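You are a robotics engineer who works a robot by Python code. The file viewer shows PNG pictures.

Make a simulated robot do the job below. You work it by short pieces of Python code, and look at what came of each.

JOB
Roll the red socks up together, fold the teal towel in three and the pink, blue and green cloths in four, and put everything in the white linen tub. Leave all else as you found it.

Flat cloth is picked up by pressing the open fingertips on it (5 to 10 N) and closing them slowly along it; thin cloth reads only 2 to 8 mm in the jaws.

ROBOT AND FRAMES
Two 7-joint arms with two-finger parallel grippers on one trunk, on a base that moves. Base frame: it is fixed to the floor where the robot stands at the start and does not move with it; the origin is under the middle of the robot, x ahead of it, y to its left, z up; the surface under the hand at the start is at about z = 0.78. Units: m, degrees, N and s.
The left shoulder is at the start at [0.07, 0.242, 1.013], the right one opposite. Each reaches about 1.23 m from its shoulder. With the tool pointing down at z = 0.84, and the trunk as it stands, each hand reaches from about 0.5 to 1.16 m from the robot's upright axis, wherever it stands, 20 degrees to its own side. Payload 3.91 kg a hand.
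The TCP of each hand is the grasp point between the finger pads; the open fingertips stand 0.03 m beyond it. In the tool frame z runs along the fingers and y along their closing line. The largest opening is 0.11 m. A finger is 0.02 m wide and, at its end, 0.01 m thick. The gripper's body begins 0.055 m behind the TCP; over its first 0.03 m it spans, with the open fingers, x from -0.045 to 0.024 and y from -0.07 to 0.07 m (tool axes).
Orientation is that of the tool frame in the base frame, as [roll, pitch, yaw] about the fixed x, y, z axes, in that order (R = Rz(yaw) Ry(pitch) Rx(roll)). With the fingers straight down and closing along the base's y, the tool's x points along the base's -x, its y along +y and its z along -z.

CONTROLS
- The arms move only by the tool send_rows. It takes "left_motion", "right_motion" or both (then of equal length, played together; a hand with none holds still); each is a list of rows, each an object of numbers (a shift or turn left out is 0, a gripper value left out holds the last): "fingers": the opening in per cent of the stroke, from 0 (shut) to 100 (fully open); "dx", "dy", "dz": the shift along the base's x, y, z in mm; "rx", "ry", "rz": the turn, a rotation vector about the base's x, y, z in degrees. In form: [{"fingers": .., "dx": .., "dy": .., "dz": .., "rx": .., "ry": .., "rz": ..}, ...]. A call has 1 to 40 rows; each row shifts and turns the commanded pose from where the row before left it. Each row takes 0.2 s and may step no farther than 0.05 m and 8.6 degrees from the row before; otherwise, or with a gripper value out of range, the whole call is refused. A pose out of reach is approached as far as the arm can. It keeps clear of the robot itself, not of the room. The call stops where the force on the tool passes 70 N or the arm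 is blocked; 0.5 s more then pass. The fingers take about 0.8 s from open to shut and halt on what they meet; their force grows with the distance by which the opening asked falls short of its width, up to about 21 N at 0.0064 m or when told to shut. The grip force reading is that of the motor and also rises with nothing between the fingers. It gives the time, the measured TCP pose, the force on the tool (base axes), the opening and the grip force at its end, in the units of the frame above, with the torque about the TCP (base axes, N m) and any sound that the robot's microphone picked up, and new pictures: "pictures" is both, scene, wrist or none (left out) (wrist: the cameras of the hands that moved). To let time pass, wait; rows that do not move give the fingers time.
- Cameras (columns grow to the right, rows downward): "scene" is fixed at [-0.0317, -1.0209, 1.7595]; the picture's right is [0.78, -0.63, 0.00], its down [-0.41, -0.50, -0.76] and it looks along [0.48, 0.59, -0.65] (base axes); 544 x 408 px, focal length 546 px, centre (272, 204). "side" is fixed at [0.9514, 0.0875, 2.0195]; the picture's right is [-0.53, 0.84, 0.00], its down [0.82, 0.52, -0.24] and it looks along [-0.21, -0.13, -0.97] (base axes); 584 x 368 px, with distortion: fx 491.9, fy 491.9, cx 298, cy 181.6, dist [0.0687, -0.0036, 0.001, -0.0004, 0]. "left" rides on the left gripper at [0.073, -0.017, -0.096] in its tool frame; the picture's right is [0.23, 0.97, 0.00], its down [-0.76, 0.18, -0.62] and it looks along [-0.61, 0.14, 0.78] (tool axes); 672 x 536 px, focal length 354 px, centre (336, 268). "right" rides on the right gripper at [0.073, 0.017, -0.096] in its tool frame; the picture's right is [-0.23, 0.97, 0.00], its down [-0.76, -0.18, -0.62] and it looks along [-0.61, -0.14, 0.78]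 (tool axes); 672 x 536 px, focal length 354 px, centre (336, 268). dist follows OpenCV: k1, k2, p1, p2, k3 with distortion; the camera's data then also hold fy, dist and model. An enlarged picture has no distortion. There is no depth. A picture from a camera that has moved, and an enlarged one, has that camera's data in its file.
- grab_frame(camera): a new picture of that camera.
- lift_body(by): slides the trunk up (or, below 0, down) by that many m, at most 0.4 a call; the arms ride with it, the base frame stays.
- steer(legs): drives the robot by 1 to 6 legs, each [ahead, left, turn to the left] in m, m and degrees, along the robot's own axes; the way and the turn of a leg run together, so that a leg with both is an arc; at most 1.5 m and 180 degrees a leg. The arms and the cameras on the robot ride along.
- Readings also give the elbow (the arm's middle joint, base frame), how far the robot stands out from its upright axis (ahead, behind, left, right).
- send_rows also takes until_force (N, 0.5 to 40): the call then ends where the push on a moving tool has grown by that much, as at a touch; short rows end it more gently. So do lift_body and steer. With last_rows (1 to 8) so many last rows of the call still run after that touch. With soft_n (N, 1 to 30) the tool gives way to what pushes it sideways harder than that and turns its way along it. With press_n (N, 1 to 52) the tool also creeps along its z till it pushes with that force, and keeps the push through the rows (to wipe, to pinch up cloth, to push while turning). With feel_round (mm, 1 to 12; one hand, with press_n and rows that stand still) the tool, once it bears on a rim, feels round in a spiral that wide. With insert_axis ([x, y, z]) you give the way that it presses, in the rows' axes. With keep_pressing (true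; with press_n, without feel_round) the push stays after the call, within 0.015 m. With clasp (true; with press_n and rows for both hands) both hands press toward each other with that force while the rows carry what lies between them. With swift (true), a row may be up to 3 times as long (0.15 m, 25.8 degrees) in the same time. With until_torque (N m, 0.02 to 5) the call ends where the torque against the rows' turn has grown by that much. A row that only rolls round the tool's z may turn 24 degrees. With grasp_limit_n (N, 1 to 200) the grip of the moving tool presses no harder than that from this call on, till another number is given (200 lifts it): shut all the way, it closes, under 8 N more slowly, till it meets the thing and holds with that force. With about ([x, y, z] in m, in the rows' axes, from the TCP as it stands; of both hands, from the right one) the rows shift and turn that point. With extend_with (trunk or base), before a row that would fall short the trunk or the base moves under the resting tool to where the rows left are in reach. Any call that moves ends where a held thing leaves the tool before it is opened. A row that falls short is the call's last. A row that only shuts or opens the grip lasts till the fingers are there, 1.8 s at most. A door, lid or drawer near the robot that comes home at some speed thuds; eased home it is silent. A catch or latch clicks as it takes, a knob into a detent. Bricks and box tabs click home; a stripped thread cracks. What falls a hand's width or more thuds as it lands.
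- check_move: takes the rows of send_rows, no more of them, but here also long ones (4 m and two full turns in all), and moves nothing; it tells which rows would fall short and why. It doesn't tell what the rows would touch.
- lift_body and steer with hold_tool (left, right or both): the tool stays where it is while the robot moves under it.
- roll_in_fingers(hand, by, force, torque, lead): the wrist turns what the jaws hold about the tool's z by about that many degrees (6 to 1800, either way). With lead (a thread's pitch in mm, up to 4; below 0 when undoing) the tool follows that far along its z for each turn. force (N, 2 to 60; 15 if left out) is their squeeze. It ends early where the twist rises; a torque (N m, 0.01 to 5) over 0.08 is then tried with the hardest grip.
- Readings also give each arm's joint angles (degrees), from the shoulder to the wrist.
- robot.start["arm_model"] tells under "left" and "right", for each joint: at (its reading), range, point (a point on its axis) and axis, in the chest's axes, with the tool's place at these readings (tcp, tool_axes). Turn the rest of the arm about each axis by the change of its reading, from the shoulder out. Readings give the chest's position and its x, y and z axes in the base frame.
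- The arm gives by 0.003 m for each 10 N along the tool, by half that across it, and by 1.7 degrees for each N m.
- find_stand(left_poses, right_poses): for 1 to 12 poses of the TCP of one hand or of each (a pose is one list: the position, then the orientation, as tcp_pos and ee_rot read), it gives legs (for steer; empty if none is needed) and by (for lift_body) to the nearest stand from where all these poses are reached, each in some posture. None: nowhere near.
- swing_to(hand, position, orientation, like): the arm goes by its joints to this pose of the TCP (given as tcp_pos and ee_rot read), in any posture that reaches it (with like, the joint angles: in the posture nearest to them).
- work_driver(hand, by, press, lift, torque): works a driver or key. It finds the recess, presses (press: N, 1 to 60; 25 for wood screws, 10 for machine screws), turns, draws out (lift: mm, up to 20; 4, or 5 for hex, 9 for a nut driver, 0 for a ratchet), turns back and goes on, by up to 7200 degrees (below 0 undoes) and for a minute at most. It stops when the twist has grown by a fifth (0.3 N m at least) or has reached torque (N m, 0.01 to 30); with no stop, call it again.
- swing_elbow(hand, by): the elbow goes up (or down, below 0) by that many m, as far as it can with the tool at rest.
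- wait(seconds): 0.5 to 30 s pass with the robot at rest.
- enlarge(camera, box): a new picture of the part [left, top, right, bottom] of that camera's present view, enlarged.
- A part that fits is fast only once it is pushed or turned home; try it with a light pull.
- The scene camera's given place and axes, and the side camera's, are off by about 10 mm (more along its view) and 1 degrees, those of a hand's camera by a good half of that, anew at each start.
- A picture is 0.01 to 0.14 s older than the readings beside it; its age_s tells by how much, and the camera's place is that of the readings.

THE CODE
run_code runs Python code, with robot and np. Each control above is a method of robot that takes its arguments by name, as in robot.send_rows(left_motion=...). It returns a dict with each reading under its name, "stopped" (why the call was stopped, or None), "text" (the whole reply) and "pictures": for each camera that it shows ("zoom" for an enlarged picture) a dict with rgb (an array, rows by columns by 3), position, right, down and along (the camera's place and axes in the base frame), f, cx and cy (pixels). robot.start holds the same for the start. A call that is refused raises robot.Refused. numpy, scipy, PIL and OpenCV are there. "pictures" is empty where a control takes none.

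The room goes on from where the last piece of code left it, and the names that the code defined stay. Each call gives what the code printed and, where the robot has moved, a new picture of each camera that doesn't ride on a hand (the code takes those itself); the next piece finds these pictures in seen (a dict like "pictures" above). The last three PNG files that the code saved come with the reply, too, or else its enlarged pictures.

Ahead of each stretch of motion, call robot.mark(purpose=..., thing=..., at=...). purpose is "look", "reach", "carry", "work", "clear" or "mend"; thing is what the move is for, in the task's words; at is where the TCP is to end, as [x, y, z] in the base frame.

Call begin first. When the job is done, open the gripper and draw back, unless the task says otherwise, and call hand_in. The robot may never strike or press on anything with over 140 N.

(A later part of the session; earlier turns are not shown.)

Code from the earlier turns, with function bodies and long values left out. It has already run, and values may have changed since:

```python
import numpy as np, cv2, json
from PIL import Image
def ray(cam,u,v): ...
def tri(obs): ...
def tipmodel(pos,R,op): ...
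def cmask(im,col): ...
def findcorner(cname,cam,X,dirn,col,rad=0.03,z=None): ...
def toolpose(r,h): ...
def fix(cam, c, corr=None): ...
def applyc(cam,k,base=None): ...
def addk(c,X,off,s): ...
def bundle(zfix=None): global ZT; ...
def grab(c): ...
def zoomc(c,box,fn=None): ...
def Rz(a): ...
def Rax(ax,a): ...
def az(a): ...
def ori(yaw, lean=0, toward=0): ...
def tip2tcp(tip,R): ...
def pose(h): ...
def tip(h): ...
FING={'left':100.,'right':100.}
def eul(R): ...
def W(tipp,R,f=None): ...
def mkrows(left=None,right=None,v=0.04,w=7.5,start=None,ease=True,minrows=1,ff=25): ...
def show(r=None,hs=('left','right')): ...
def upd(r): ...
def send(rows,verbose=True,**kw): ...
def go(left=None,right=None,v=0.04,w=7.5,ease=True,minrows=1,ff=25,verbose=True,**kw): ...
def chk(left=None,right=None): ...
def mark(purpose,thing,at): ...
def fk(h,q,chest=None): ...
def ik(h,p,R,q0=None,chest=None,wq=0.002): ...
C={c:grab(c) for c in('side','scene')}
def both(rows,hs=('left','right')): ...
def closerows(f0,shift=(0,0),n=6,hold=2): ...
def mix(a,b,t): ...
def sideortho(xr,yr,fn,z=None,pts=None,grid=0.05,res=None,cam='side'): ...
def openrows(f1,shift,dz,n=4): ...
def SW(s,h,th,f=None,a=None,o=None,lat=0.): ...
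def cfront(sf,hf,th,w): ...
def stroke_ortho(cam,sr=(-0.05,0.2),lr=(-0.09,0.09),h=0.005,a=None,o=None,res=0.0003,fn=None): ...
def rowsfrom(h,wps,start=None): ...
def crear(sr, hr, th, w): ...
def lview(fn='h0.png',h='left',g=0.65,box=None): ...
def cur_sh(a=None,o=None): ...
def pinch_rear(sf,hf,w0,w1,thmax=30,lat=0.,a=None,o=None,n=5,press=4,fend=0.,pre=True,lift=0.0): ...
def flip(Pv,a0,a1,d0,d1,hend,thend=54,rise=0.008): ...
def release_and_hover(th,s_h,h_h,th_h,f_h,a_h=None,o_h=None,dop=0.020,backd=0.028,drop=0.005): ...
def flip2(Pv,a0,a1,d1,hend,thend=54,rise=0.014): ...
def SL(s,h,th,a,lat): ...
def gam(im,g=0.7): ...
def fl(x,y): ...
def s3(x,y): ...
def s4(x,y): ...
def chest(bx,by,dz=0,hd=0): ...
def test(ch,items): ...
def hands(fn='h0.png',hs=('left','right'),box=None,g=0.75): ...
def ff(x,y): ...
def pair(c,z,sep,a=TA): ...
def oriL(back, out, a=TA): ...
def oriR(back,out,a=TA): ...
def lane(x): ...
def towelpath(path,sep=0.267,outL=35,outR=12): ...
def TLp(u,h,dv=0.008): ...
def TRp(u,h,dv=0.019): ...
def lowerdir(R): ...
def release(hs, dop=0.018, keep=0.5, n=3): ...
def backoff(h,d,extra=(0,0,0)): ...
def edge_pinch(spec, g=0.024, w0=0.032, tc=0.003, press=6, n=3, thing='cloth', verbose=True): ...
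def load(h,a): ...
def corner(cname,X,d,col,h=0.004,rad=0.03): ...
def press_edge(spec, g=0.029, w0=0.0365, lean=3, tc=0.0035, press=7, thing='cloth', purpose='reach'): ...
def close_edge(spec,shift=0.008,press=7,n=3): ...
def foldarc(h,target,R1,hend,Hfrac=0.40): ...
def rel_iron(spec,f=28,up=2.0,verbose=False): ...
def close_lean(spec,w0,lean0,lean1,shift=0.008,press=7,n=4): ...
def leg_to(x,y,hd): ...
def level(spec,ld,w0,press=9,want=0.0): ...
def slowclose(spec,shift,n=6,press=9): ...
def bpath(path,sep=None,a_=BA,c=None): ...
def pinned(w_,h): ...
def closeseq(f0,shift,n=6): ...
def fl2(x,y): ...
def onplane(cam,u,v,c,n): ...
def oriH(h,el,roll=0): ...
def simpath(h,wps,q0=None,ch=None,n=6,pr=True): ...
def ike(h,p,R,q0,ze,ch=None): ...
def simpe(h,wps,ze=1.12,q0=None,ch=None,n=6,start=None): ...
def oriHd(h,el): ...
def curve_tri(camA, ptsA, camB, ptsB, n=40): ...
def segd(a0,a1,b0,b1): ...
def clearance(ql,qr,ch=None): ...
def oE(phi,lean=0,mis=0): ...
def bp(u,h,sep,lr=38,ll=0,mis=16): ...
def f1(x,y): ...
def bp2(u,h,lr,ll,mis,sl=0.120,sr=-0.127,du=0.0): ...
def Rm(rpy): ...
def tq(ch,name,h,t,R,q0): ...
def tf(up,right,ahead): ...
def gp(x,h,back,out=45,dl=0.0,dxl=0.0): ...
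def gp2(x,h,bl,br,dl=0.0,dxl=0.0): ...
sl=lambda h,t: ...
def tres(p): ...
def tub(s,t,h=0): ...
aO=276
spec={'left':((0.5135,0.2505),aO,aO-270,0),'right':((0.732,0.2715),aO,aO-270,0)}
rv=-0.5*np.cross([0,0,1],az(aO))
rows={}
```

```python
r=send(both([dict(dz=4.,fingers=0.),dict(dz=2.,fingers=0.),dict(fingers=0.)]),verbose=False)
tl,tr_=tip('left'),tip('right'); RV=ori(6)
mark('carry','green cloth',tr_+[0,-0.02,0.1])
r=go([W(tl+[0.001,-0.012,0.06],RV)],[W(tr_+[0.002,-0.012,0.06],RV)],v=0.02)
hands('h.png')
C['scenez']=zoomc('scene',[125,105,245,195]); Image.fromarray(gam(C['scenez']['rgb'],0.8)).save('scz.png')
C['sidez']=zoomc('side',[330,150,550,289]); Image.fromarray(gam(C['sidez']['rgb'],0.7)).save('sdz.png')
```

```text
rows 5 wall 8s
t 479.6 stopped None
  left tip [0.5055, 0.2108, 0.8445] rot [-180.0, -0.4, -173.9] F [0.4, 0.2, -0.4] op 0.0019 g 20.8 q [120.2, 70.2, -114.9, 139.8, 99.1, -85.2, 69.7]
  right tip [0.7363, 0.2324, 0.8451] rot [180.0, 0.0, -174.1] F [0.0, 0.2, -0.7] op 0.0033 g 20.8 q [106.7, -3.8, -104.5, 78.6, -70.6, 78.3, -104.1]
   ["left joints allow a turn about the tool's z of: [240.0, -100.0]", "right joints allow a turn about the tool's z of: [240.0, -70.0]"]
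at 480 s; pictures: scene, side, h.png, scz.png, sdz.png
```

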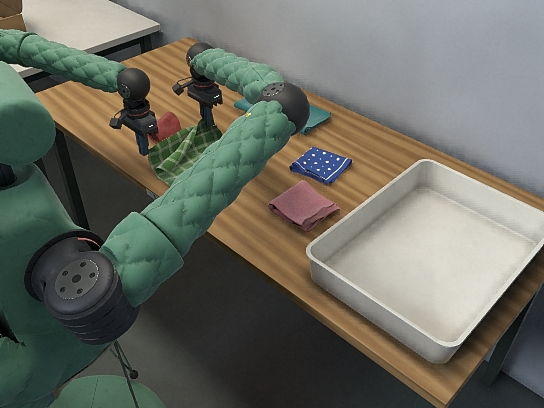

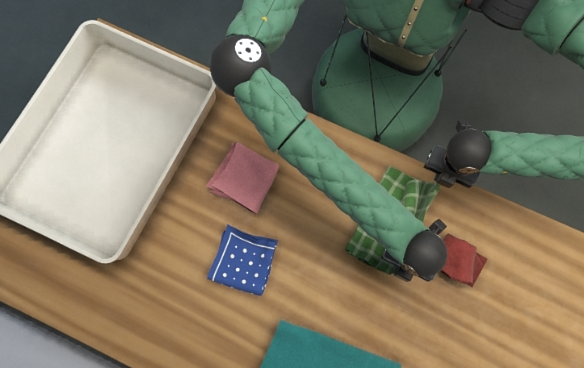

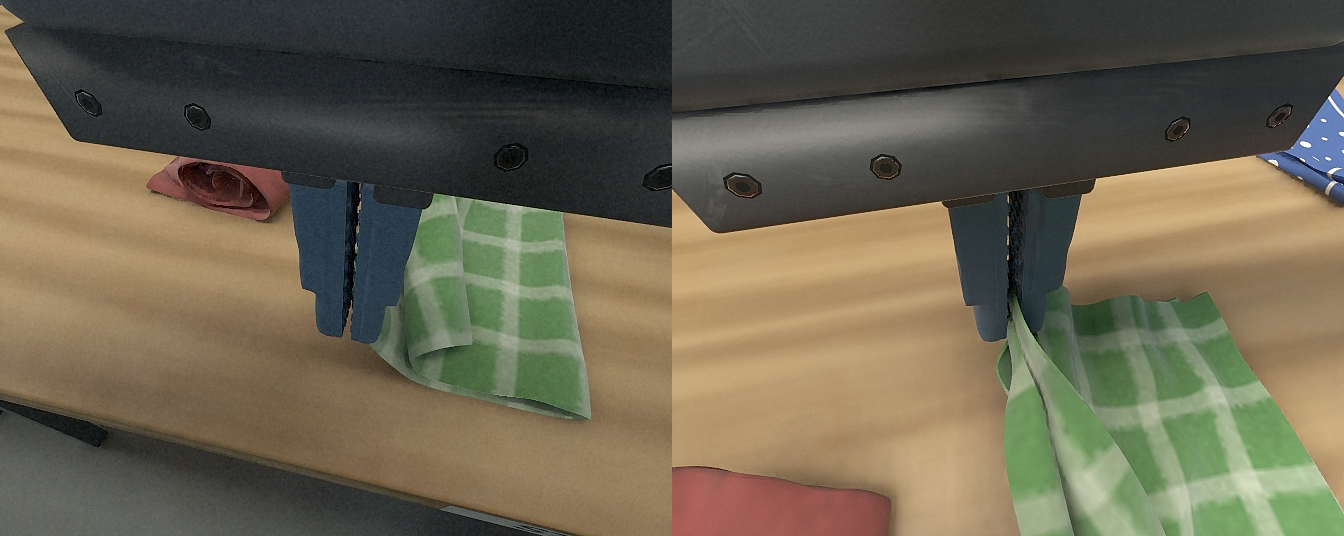

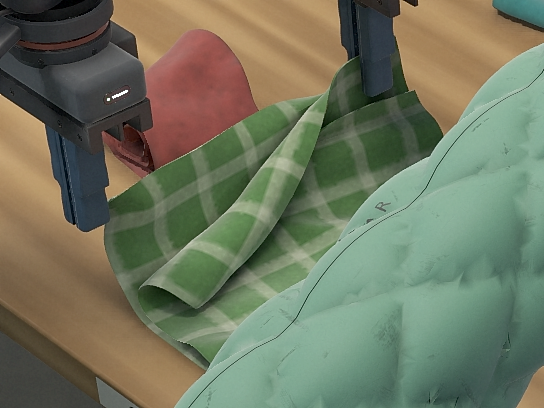

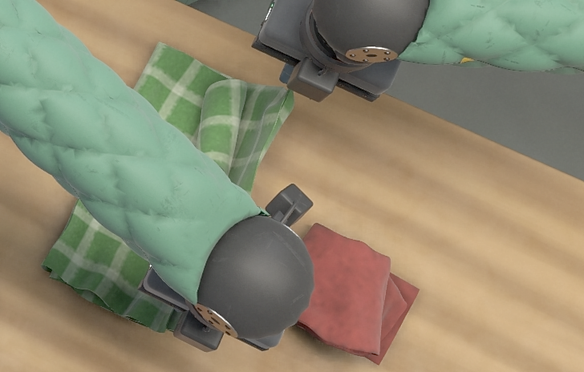

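```python
L=[W((0.50,0.215,0.85),ori(4),22),W((0.50,0.27,0.93),ori(-15),30),W((0.58,0.33,1.06),oriHd(-140,-75)),W((0.70,0.32,1.15),oriHd(-105,-48),40),W((0.77,0.24,1.16),oriHd(-90,-25))]
Rr=[W((0.737,0.228,0.855),ori(4)),W((0.72,0.19,0.97),ori(-40)),W((0.72,0.12,1.13),ori(-115)),W((0.75,0.05,1.26),ori(-190,5,200)),W((0.78,0.0,1.31),ori(-263,5,200))]
for k in range(1,6):
    ql=simpath('left',L[:k],pr=False,n=4); qr=simpath('right',Rr[:k],pr=False,n=4); print(np.round(ql).astype(int).tolist(),np.round(fk('left',ql)[2][3],2),np.round(qr).astype(int).tolist(),np.round(fk('right',qr)[2][3],2),round(clearance(ql,qr),3))
c=chk(L,Rr)
if 'every row' in c['text']:
    mark('mend','green cloth',Rr[-1][0])
    r=go(L,Rr,v=0.04,w=8.2); print(r['right_elbow'],r['left_elbow'])
    r=upd(robot.wait(seconds=0.6))
    hands('h.png')
    C['scenez']=zoomc('scene',[160,0,380,165]); Image.fromarray(gam(C['scenez']['rgb'],0.8)).resize((1088,816),Image.LANCZOS).save('scz.png')
```

```text
[120, 71, -115, 139, 99, -86, 66] [0.24 0.64 1.1 ] [107, -4, -105, 77, -70, 79, -103] [ 0.62 -0.25  1.16] 0.228
[126, 77, -110, 136, 106, -95, 40] [0.18 0.65 1.1 ] [117, 0, -105, 82, -61, 81, -61] [ 0.59 -0.29  1.25] 0.234
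[122, 71, -99, 112, 124, -109, -96] [0.23 0.64 1.12] [134, 4, -113, 80, -43, 83, 3] [ 0.51 -0.33  1.38] 0.26
[120, 64, -99, 89, 145, -99, -72] [0.29 0.61 1.15] [149, 3, -127, 75, -29, 84, 62] [ 0.41 -0.34  1.47] 0.358
[114, 62, -97, 89, 159, -75, -66] [0.32 0.6  1.12] [155, -2, -144, 69, -14, 85, 120] [ 0.36 -0.3   1.49] 0.382
check 41 every row is in reach
rows 42 wall 68s
t 490.5 stopped None
  left tip [0.7694, 0.2403, 1.1595] rot [179.3, 65.3, 89.7] F [1.6, -0.2, -0.2] op 0.0433 g 0.0 q [106.6, 63.1, -85.8, 90.9, 154.9, -75.6, -61.7]
  right tip [0.7795, -0.0003, 1.3093] rot [-175.4, 1.4, -82.9] F [0.7, 0.3, -0.9] op 0.0033 g 21.0 q [148.2, 7.4, -125.2, 70.1, -32.0, 90.1, 132.4]
   ["left joints allow a turn about the tool's z of: [120.0, -240.0]", "right joints allow a turn about the tool's z of: [50.0, -320.0]"]
[0.415, -0.379, 1.461] [0.317, 0.607, 1.095]
at 492 s; pictures: scene, side, h.png, scz.png
```

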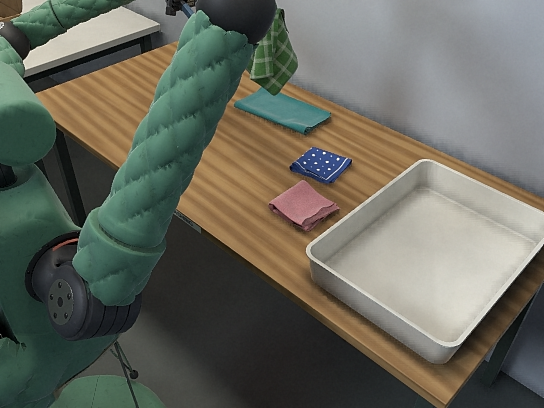

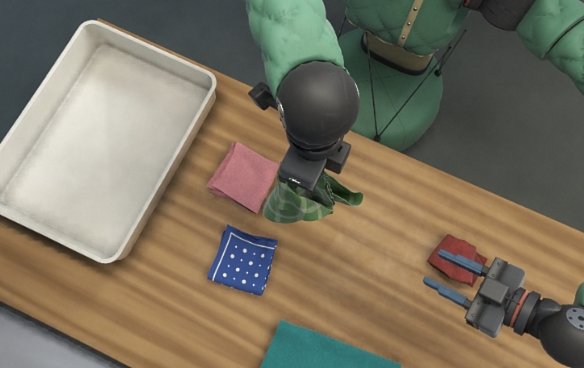

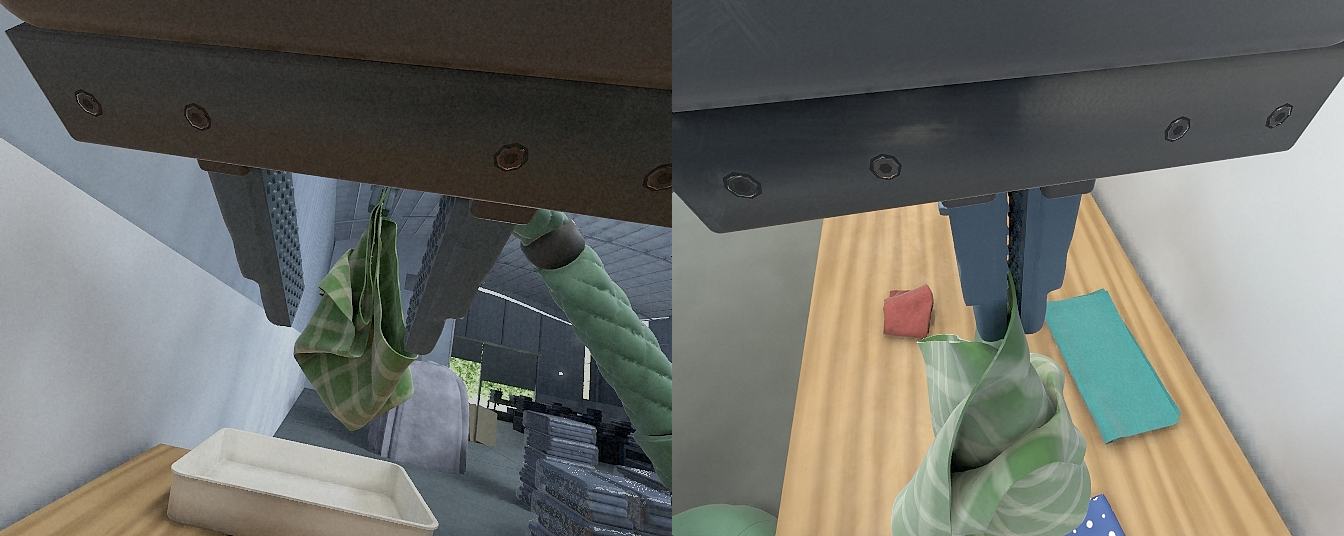

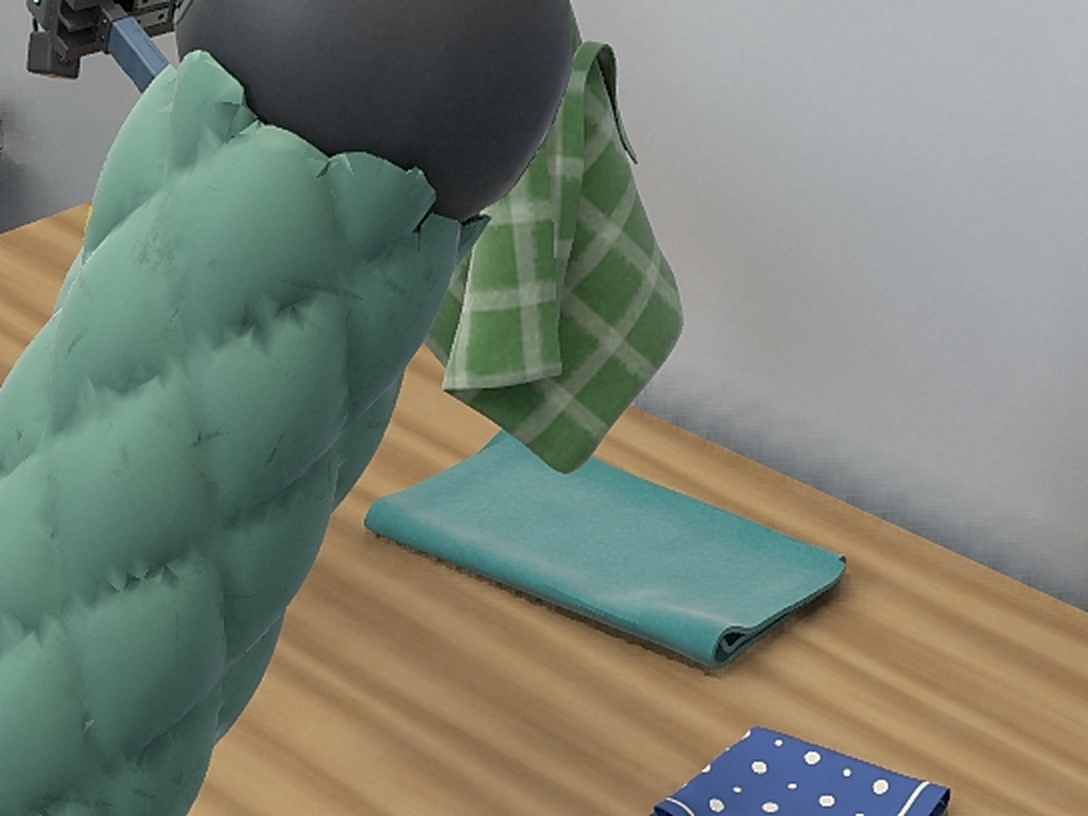

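```python
C['leftz']=zoomc('left',[160,90,490,353]); Image.fromarray(gam(C['leftz']['rgb'][::-1,::-1],0.6)).resize((1344,1072),Image.LANCZOS).save('lz.png')
C['sidez']=zoomc('side',[245,150,385,238]); Image.fromarray(gam(C['sidez']['rgb'],0.65)).resize((1168,736),Image.LANCZOS).save('sdz.png')
```

```text
at 492 s; pictures: lz.png, sdz.png
```

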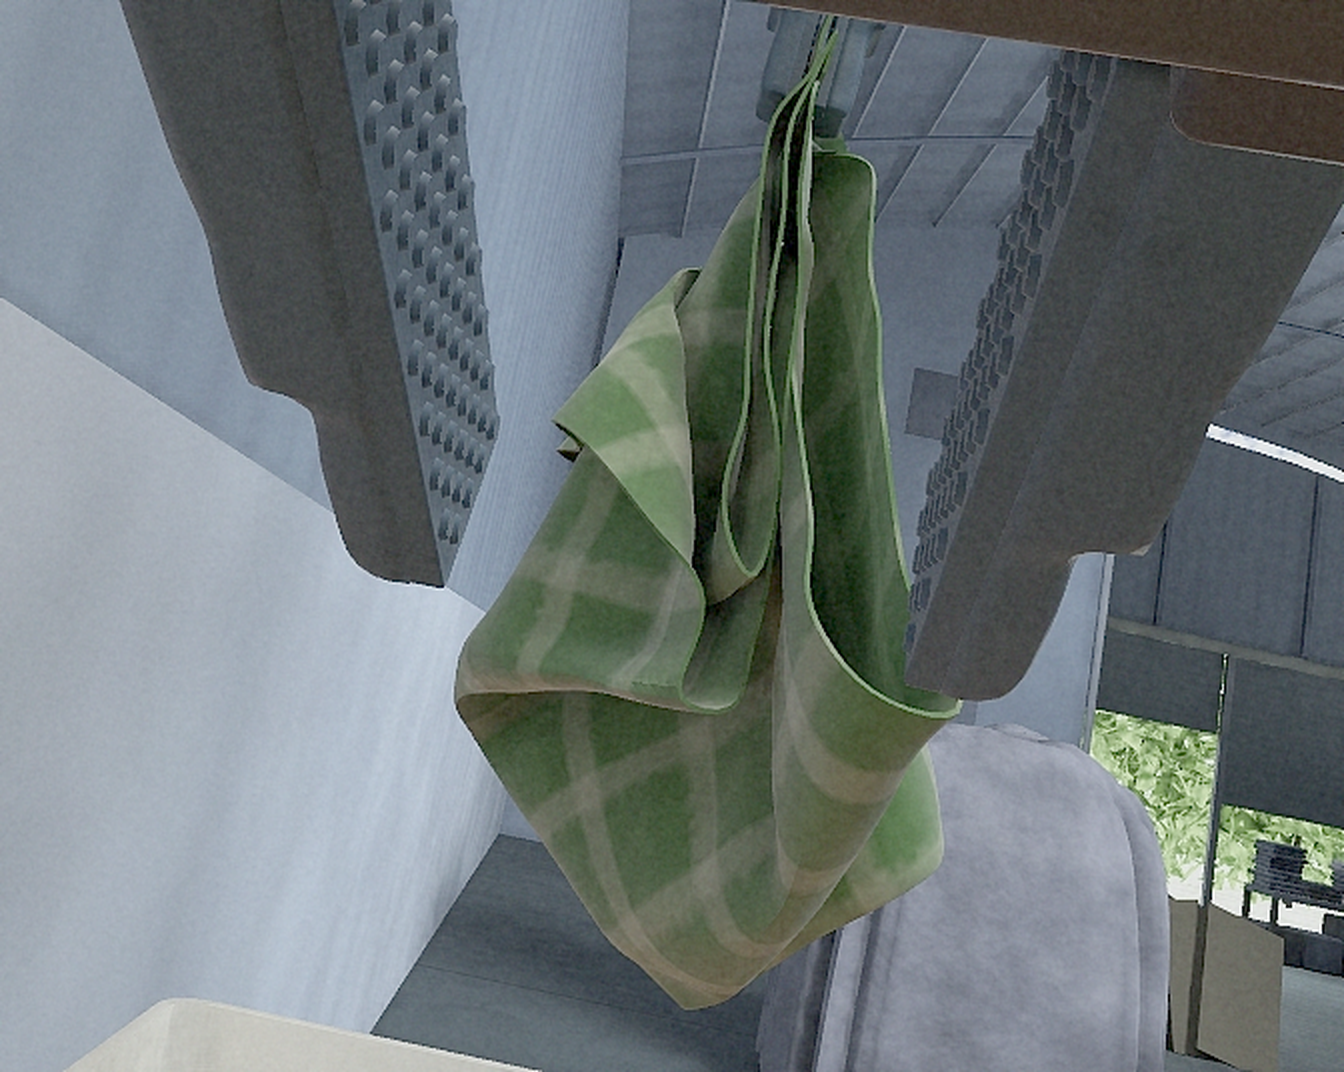

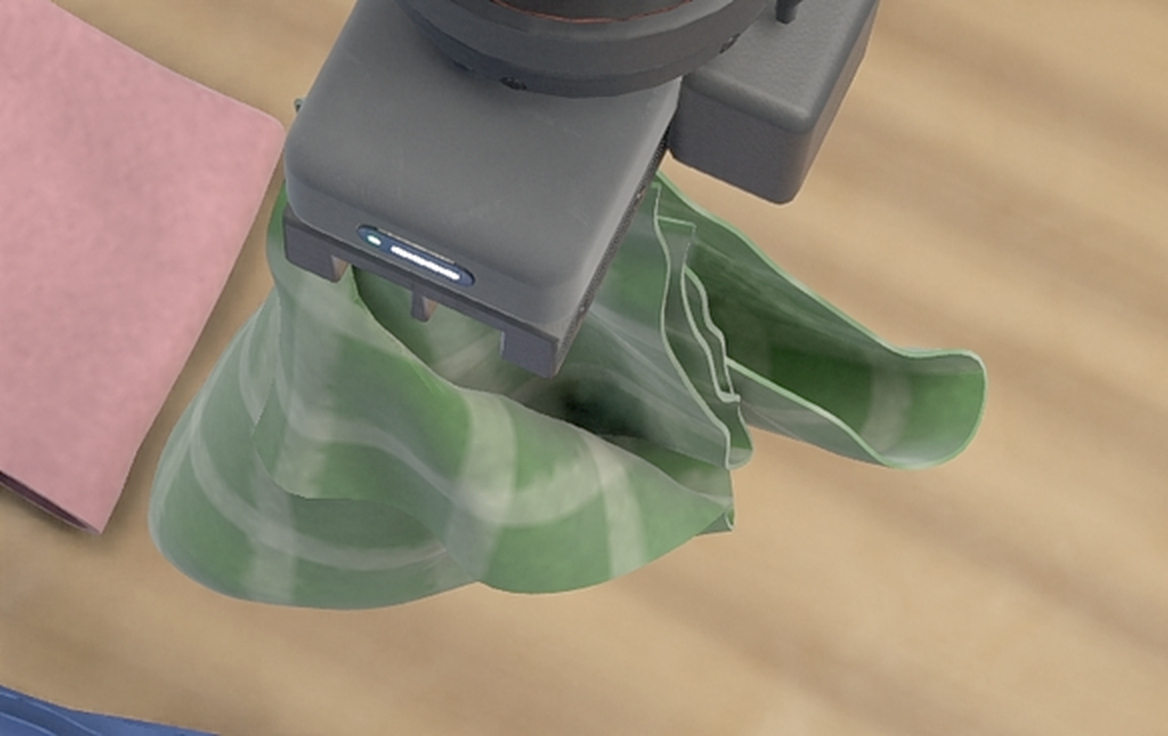

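```python
C['scenez']=zoomc('scene',[215,0,335,100]); Image.fromarray(gam(C['scenez']['rgb'],0.7)).resize((1088,816),Image.LANCZOS).save('scz.png')
C['rightz']=zoomc('right',[200,0,500,240]); Image.fromarray(gam(C['rightz']['rgb'][::-1,::-1],0.8)).resize((1344,1072),Image.LANCZOS).save('rz.png')
```

```text
at 492 s; pictures: scz.png, rz.png
```

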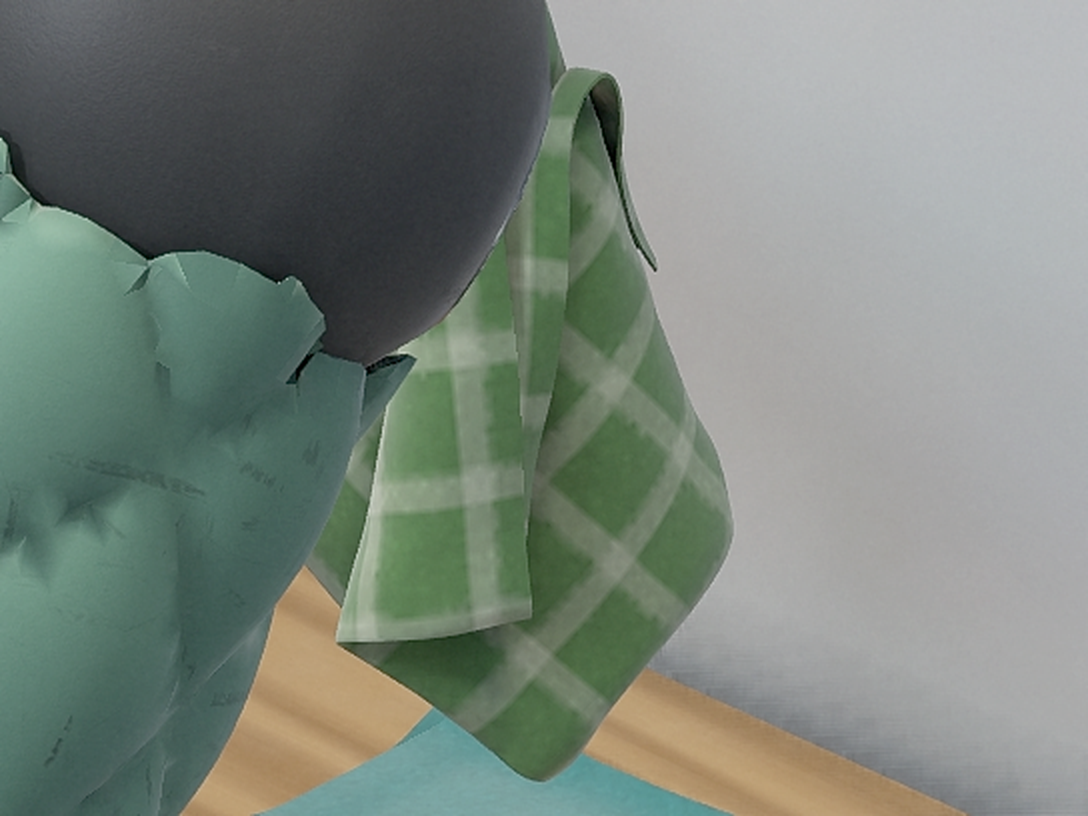

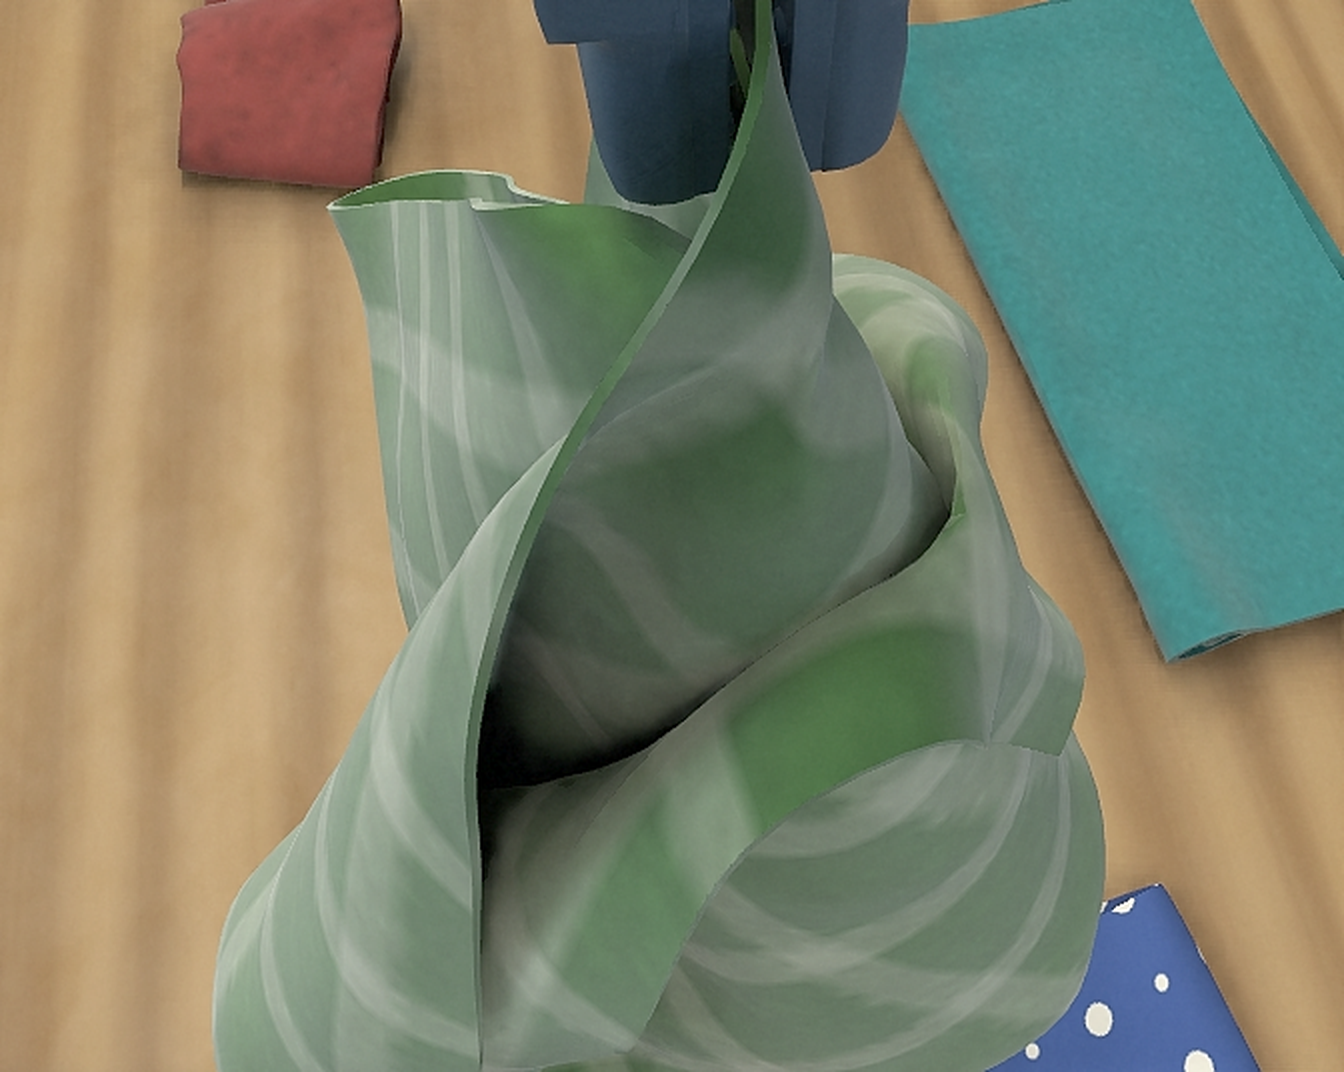

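```python
for nm,o in {'tip s+r':[(C['scenez'],655/2,268/2),(C['rightz'],*fl2(1060,755))],'tip s+r2':[(C['scenez'],655/2,268/2),(C['rightz'],*fl2(625,1050))],
 'tip s+l1':[(C['scenez'],655/2,268/2),(C['leftz'],*fl2(555,425))],'tip s+l2':[(C['scenez'],655/2,268/2),(C['leftz'],*fl2(558,452))],
 'r+l1':[(C['rightz'],*fl2(1060,755)),(C['leftz'],*fl2(555,425))],'r+l2':[(C['rightz'],*fl2(1060,755)),(C['leftz'],*fl2(558,452))],
 'r2+l2':[(C['rightz'],*fl2(625,1050)),(C['leftz'],*fl2(558,452))],
 'arch':[(C['scenez'],590/2,70/2),(C['leftz'],*fl2(690,270))],
 'N':[(C['scenez'],532/2,615/2),(C['sidez'],298/2,102/2)],
 'side':[(C['sidez'],290/2,492/2),(C['rightz'],*fl2(1060,755))],
 'bottom':[(C['scenez'],540/2,780/2),(C['leftz'],*fl2(690,1008))],
 'M':[(C['sidez'],740/2,465/2),(C['leftz'],*fl2(752,577))],'wide':[(C['sidez'],975/2,420/2),(C['leftz'],*fl2(955,712))]}.items():
    X,e=tri(o); print(nm,np.round(X,4),e)
```

```text
tip s+r [ 0.8261 -0.0393  1.2059] [array([0.7, 0.2]), array([1.3, 0.9])]
tip s+r2 [ 0.7774 -0.0748  1.2308] [array([-21.8,  -0.9]), array([-50., -47.])]
tip s+l1 [ 0.8323 -0.0329  1.2096] [array([  1.7, -11.7]), array([ -2. , -11.7])]
tip s+l2 [ 0.8312 -0.0335  1.2058] [array([ 0.9, -4.8]), array([-1., -5.])]
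r+l1 [ 0.83   -0.0395  1.2153] [array([-22.7,  10.3]), array([-9.1, -5.2])]
r+l2 [ 0.8296 -0.0389  1.2082] [array([-13.7,   6. ]), array([-5.7, -3.2])]
r2+l2 [ 0.8021 -0.0586  1.2103] [array([-141.4,   50.9]), array([-53.7, -13.4])]
arch [ 0.8043 -0.032   1.2696] [array([ 0.1, -0.7]), array([-0.1, -0.9])]
N [ 0.7442 -0.0842  1.1343] [array([3.8, 0.5]), array([ 4.6, -1.4])]
side [ 0.8305 -0.0341  1.1856] [array([-6. ,  0.4]), array([6.5, 7.2])]
bottom [ 0.7656 -0.0609  1.0624] [array([ 0.8, -0.6]), array([-0.8, -1.2])]
M [0.7701 0.0426 1.1759] [array([ 3.3, -5.5]), array([ 5.8, -0.2])]
wide [0.727  0.0797 1.153 ] [array([  7.9, -10. ]), array([13.8, -0.8])]
at 492 s; pictures: none, as the robot has not moved
```

```python
show()
```

```text
t 491.4 stopped None
  left tip [0.7694, 0.2403, 1.1596] rot [179.3, 65.3, 89.7] F [1.6, -0.4, -0.2] op 0.0433 g 0.1 q [106.6, 63.1, -85.8, 90.9, 154.9, -75.6, -61.7]
  right tip [0.7794, -0.0003, 1.3094] rot [-175.4, 1.3, -82.9] F [0.9, 0.0, -0.7] op 0.0033 g 20.6 q [148.2, 7.4, -125.2, 70.0, -32.0, 90.1, 132.4]
at 492 s; pictures: none, as the robot has not moved
```

```python
from PIL import Image
sc=grab('scene'); sd=grab('side'); lf=grab('left'); rt=grab('right')
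Image.fromarray(np.vstack([np.pad(sc['rgb'],((0,0),(0,40),(0,0))),sd['rgb']])).resize((1168,1552)).save('a.png')
Image.fromarray(np.hstack([lf['rgb'],rt['rgb']])).save('b.png')
```

```text
at 492 s; pictures: a.png, b.png
```

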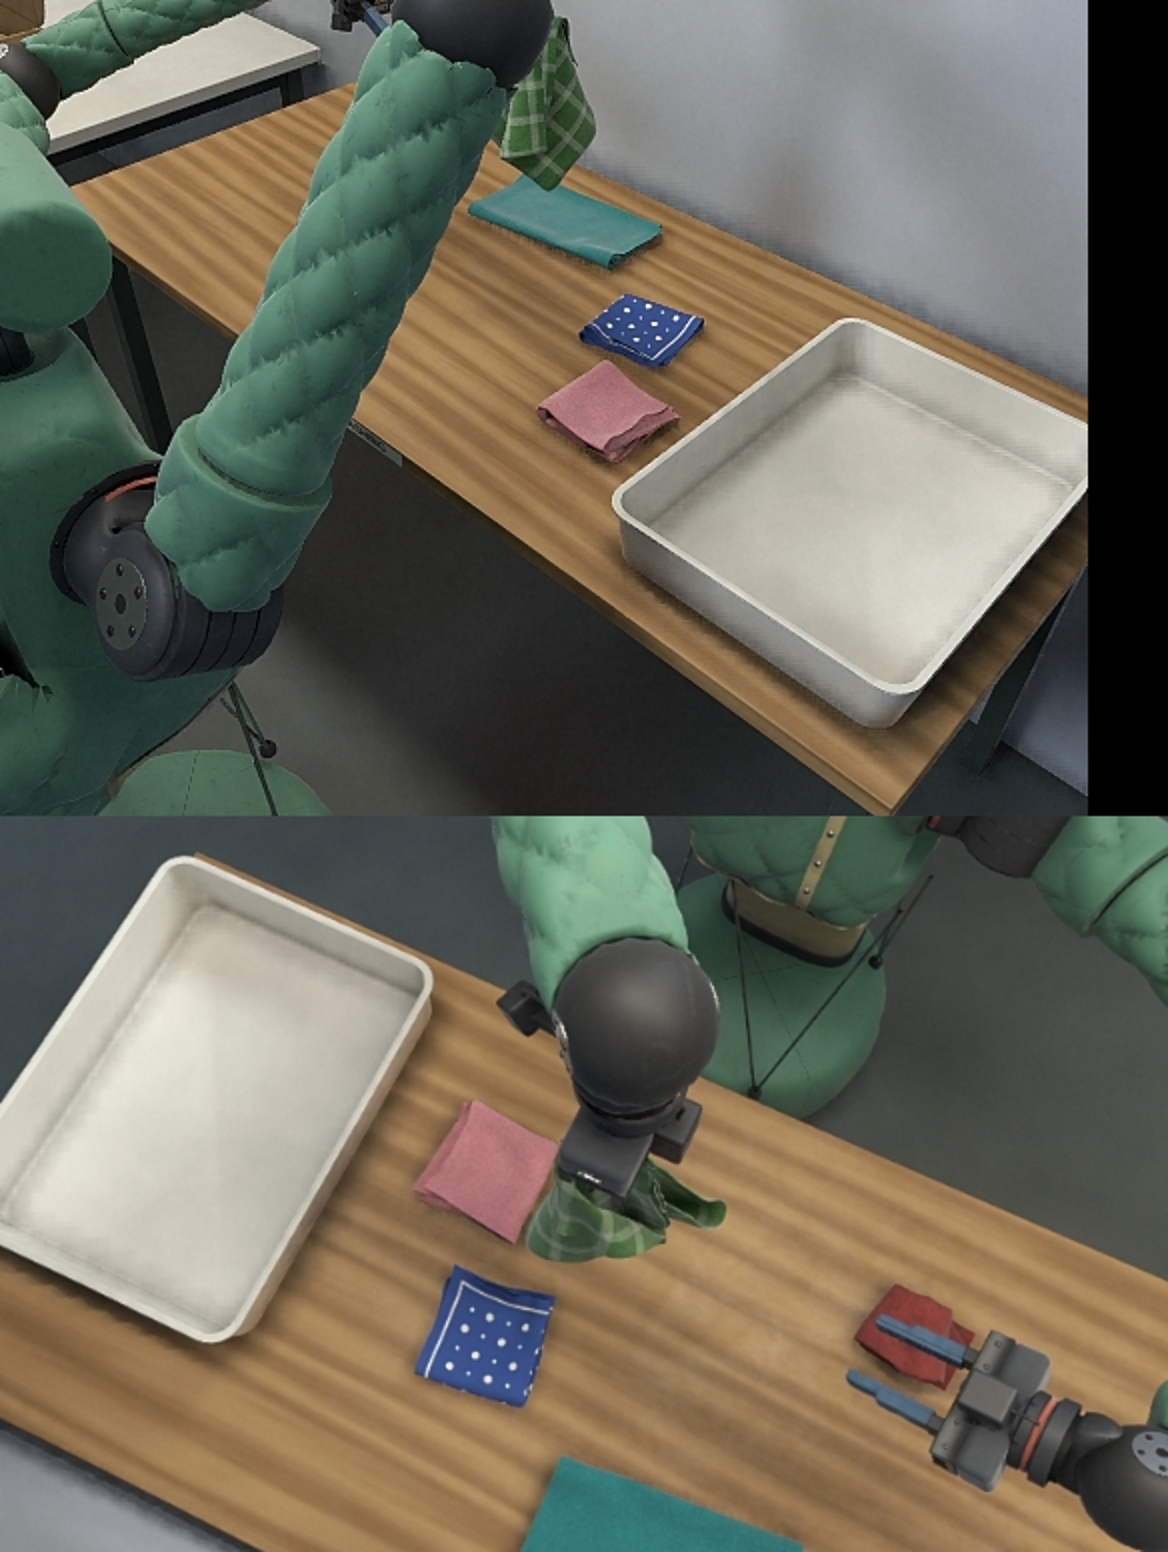

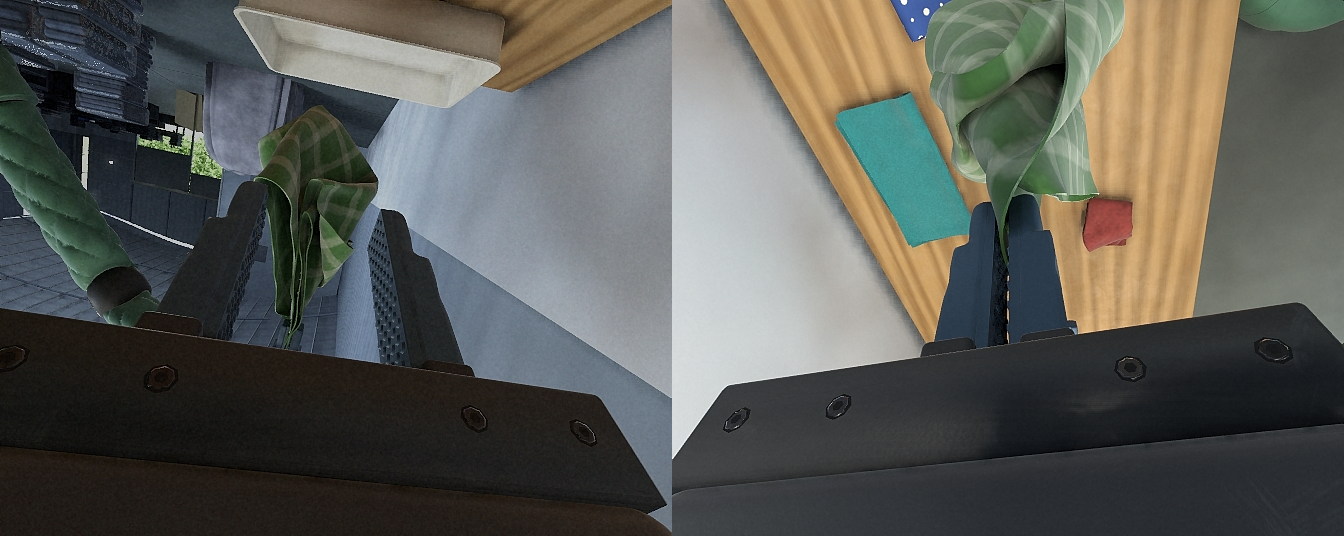

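```python
zl=zoomc('left',[190,80,450,350]); 
Image.fromarray(gam(zl['rgb'][::-1,::-1],0.6)).resize((int(zl['rgb'].shape[1]*1.6),int(zl['rgb'].shape[0]*1.6))).save('a.png')
zs=zoomc('scene',[220,0,330,110]); 
Image.fromarray(gam(zs['rgb'],0.7)).resize((900,900)).save('b.png')
zr=zoomc('right',[210,0,490,260]); 
Image.fromarray(gam(zr['rgb'],0.8)).resize((int(zr['rgb'].shape[1]*1.6),int(zr['rgb'].shape[0]*1.6))).save('c.png')
print(zl['rgb'].shape,zs['rgb'].shape,zr['rgb'].shape)
```

```text
(536, 672, 3) (408, 544, 3) (536, 672, 3)
at 492 s; pictures: a.png, b.png, c.png
```

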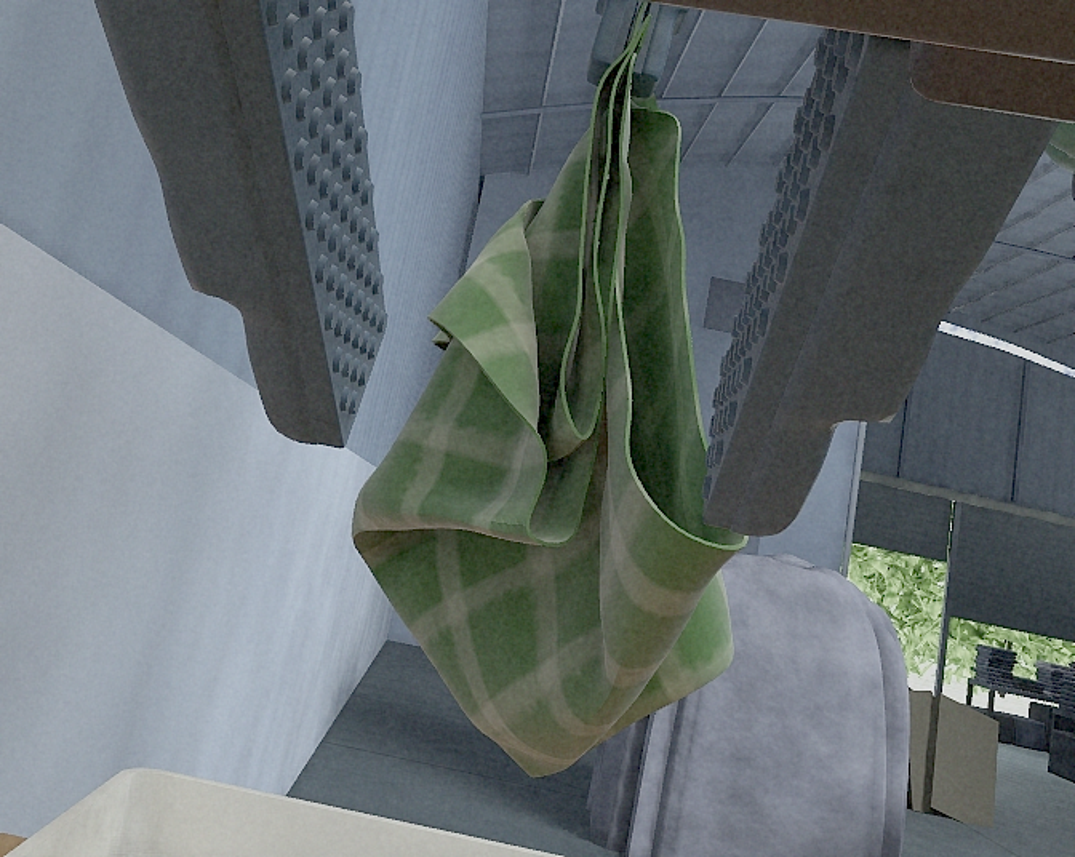

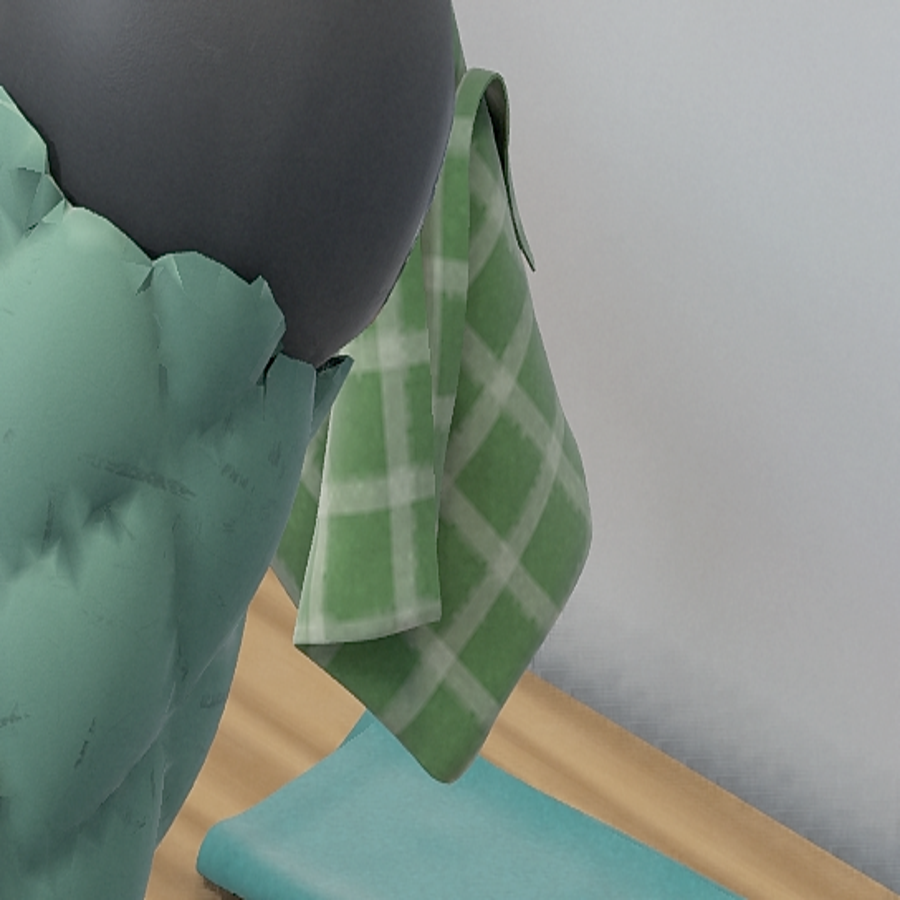

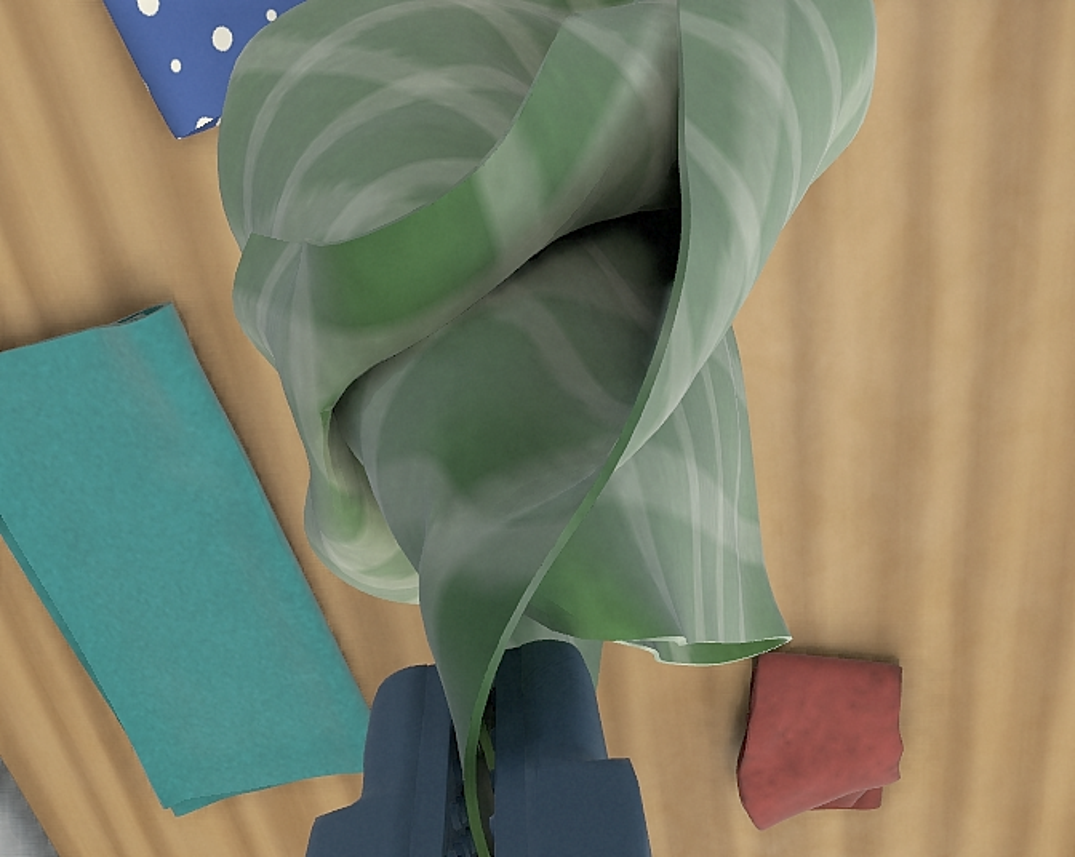

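```python
print({j:(np.round(x['range']).tolist()) for j,x in enumerate(robot.start['arm_model']['left']['joints'])} if 'joints' in robot.start['arm_model']['left'] else robot.start['arm_model']['left'].keys())
d=az(-45)*1000
def rw(s,z): return dict(dx=float(s*d[0]),dy=float(s*d[1]),dz=z*1000.)
rows=[rw(0.07,-0.05),rw(-0.11,0.09),rw(0.11,-0.09),rw(-0.11,0.09),rw(0.04,0.0)]
print(robot.check_move(right_motion=rows)['text'][:300])
mark('mend','green cloth',pose('right')[0]+[0,0,0.04])
r=send({'right_motion':rows+[dict(dz=0)]*3},swift=True)
def views():
    global zl,zs,zr
    zl=zoomc('left',[170,20,470,350]); 
    Image.fromarray(gam(zl['rgb'][::-1,::-1],0.6)).resize((1008,804)).save('a.png')
    zs=zoomc('scene',[200,0,360,120]); 
    Image.fromarray(gam(zs['rgb'],0.7)).resize((1088,816)).save('b.png')
views()
```

```text
dict_keys(['at', 'range', 'point', 'axis', 'slides', 'tcp', 'tool_axes'])
every row is in reach
rows 8 wall 10s
t 493.6 stopped None
  right tip [0.7798, -0.0, 1.3489] rot [-175.4, 1.3, -82.8] F [0.6, -0.1, -1.2] op 0.0033 g 21.4 q [148.1, 6.3, -123.8, 64.8, -32.0, 94.6, 131.3]
   ["right joints allow a turn about the tool's z of: [50.0, -320.0]"]
at 496 s; pictures: scene, side, a.png, b.png
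```

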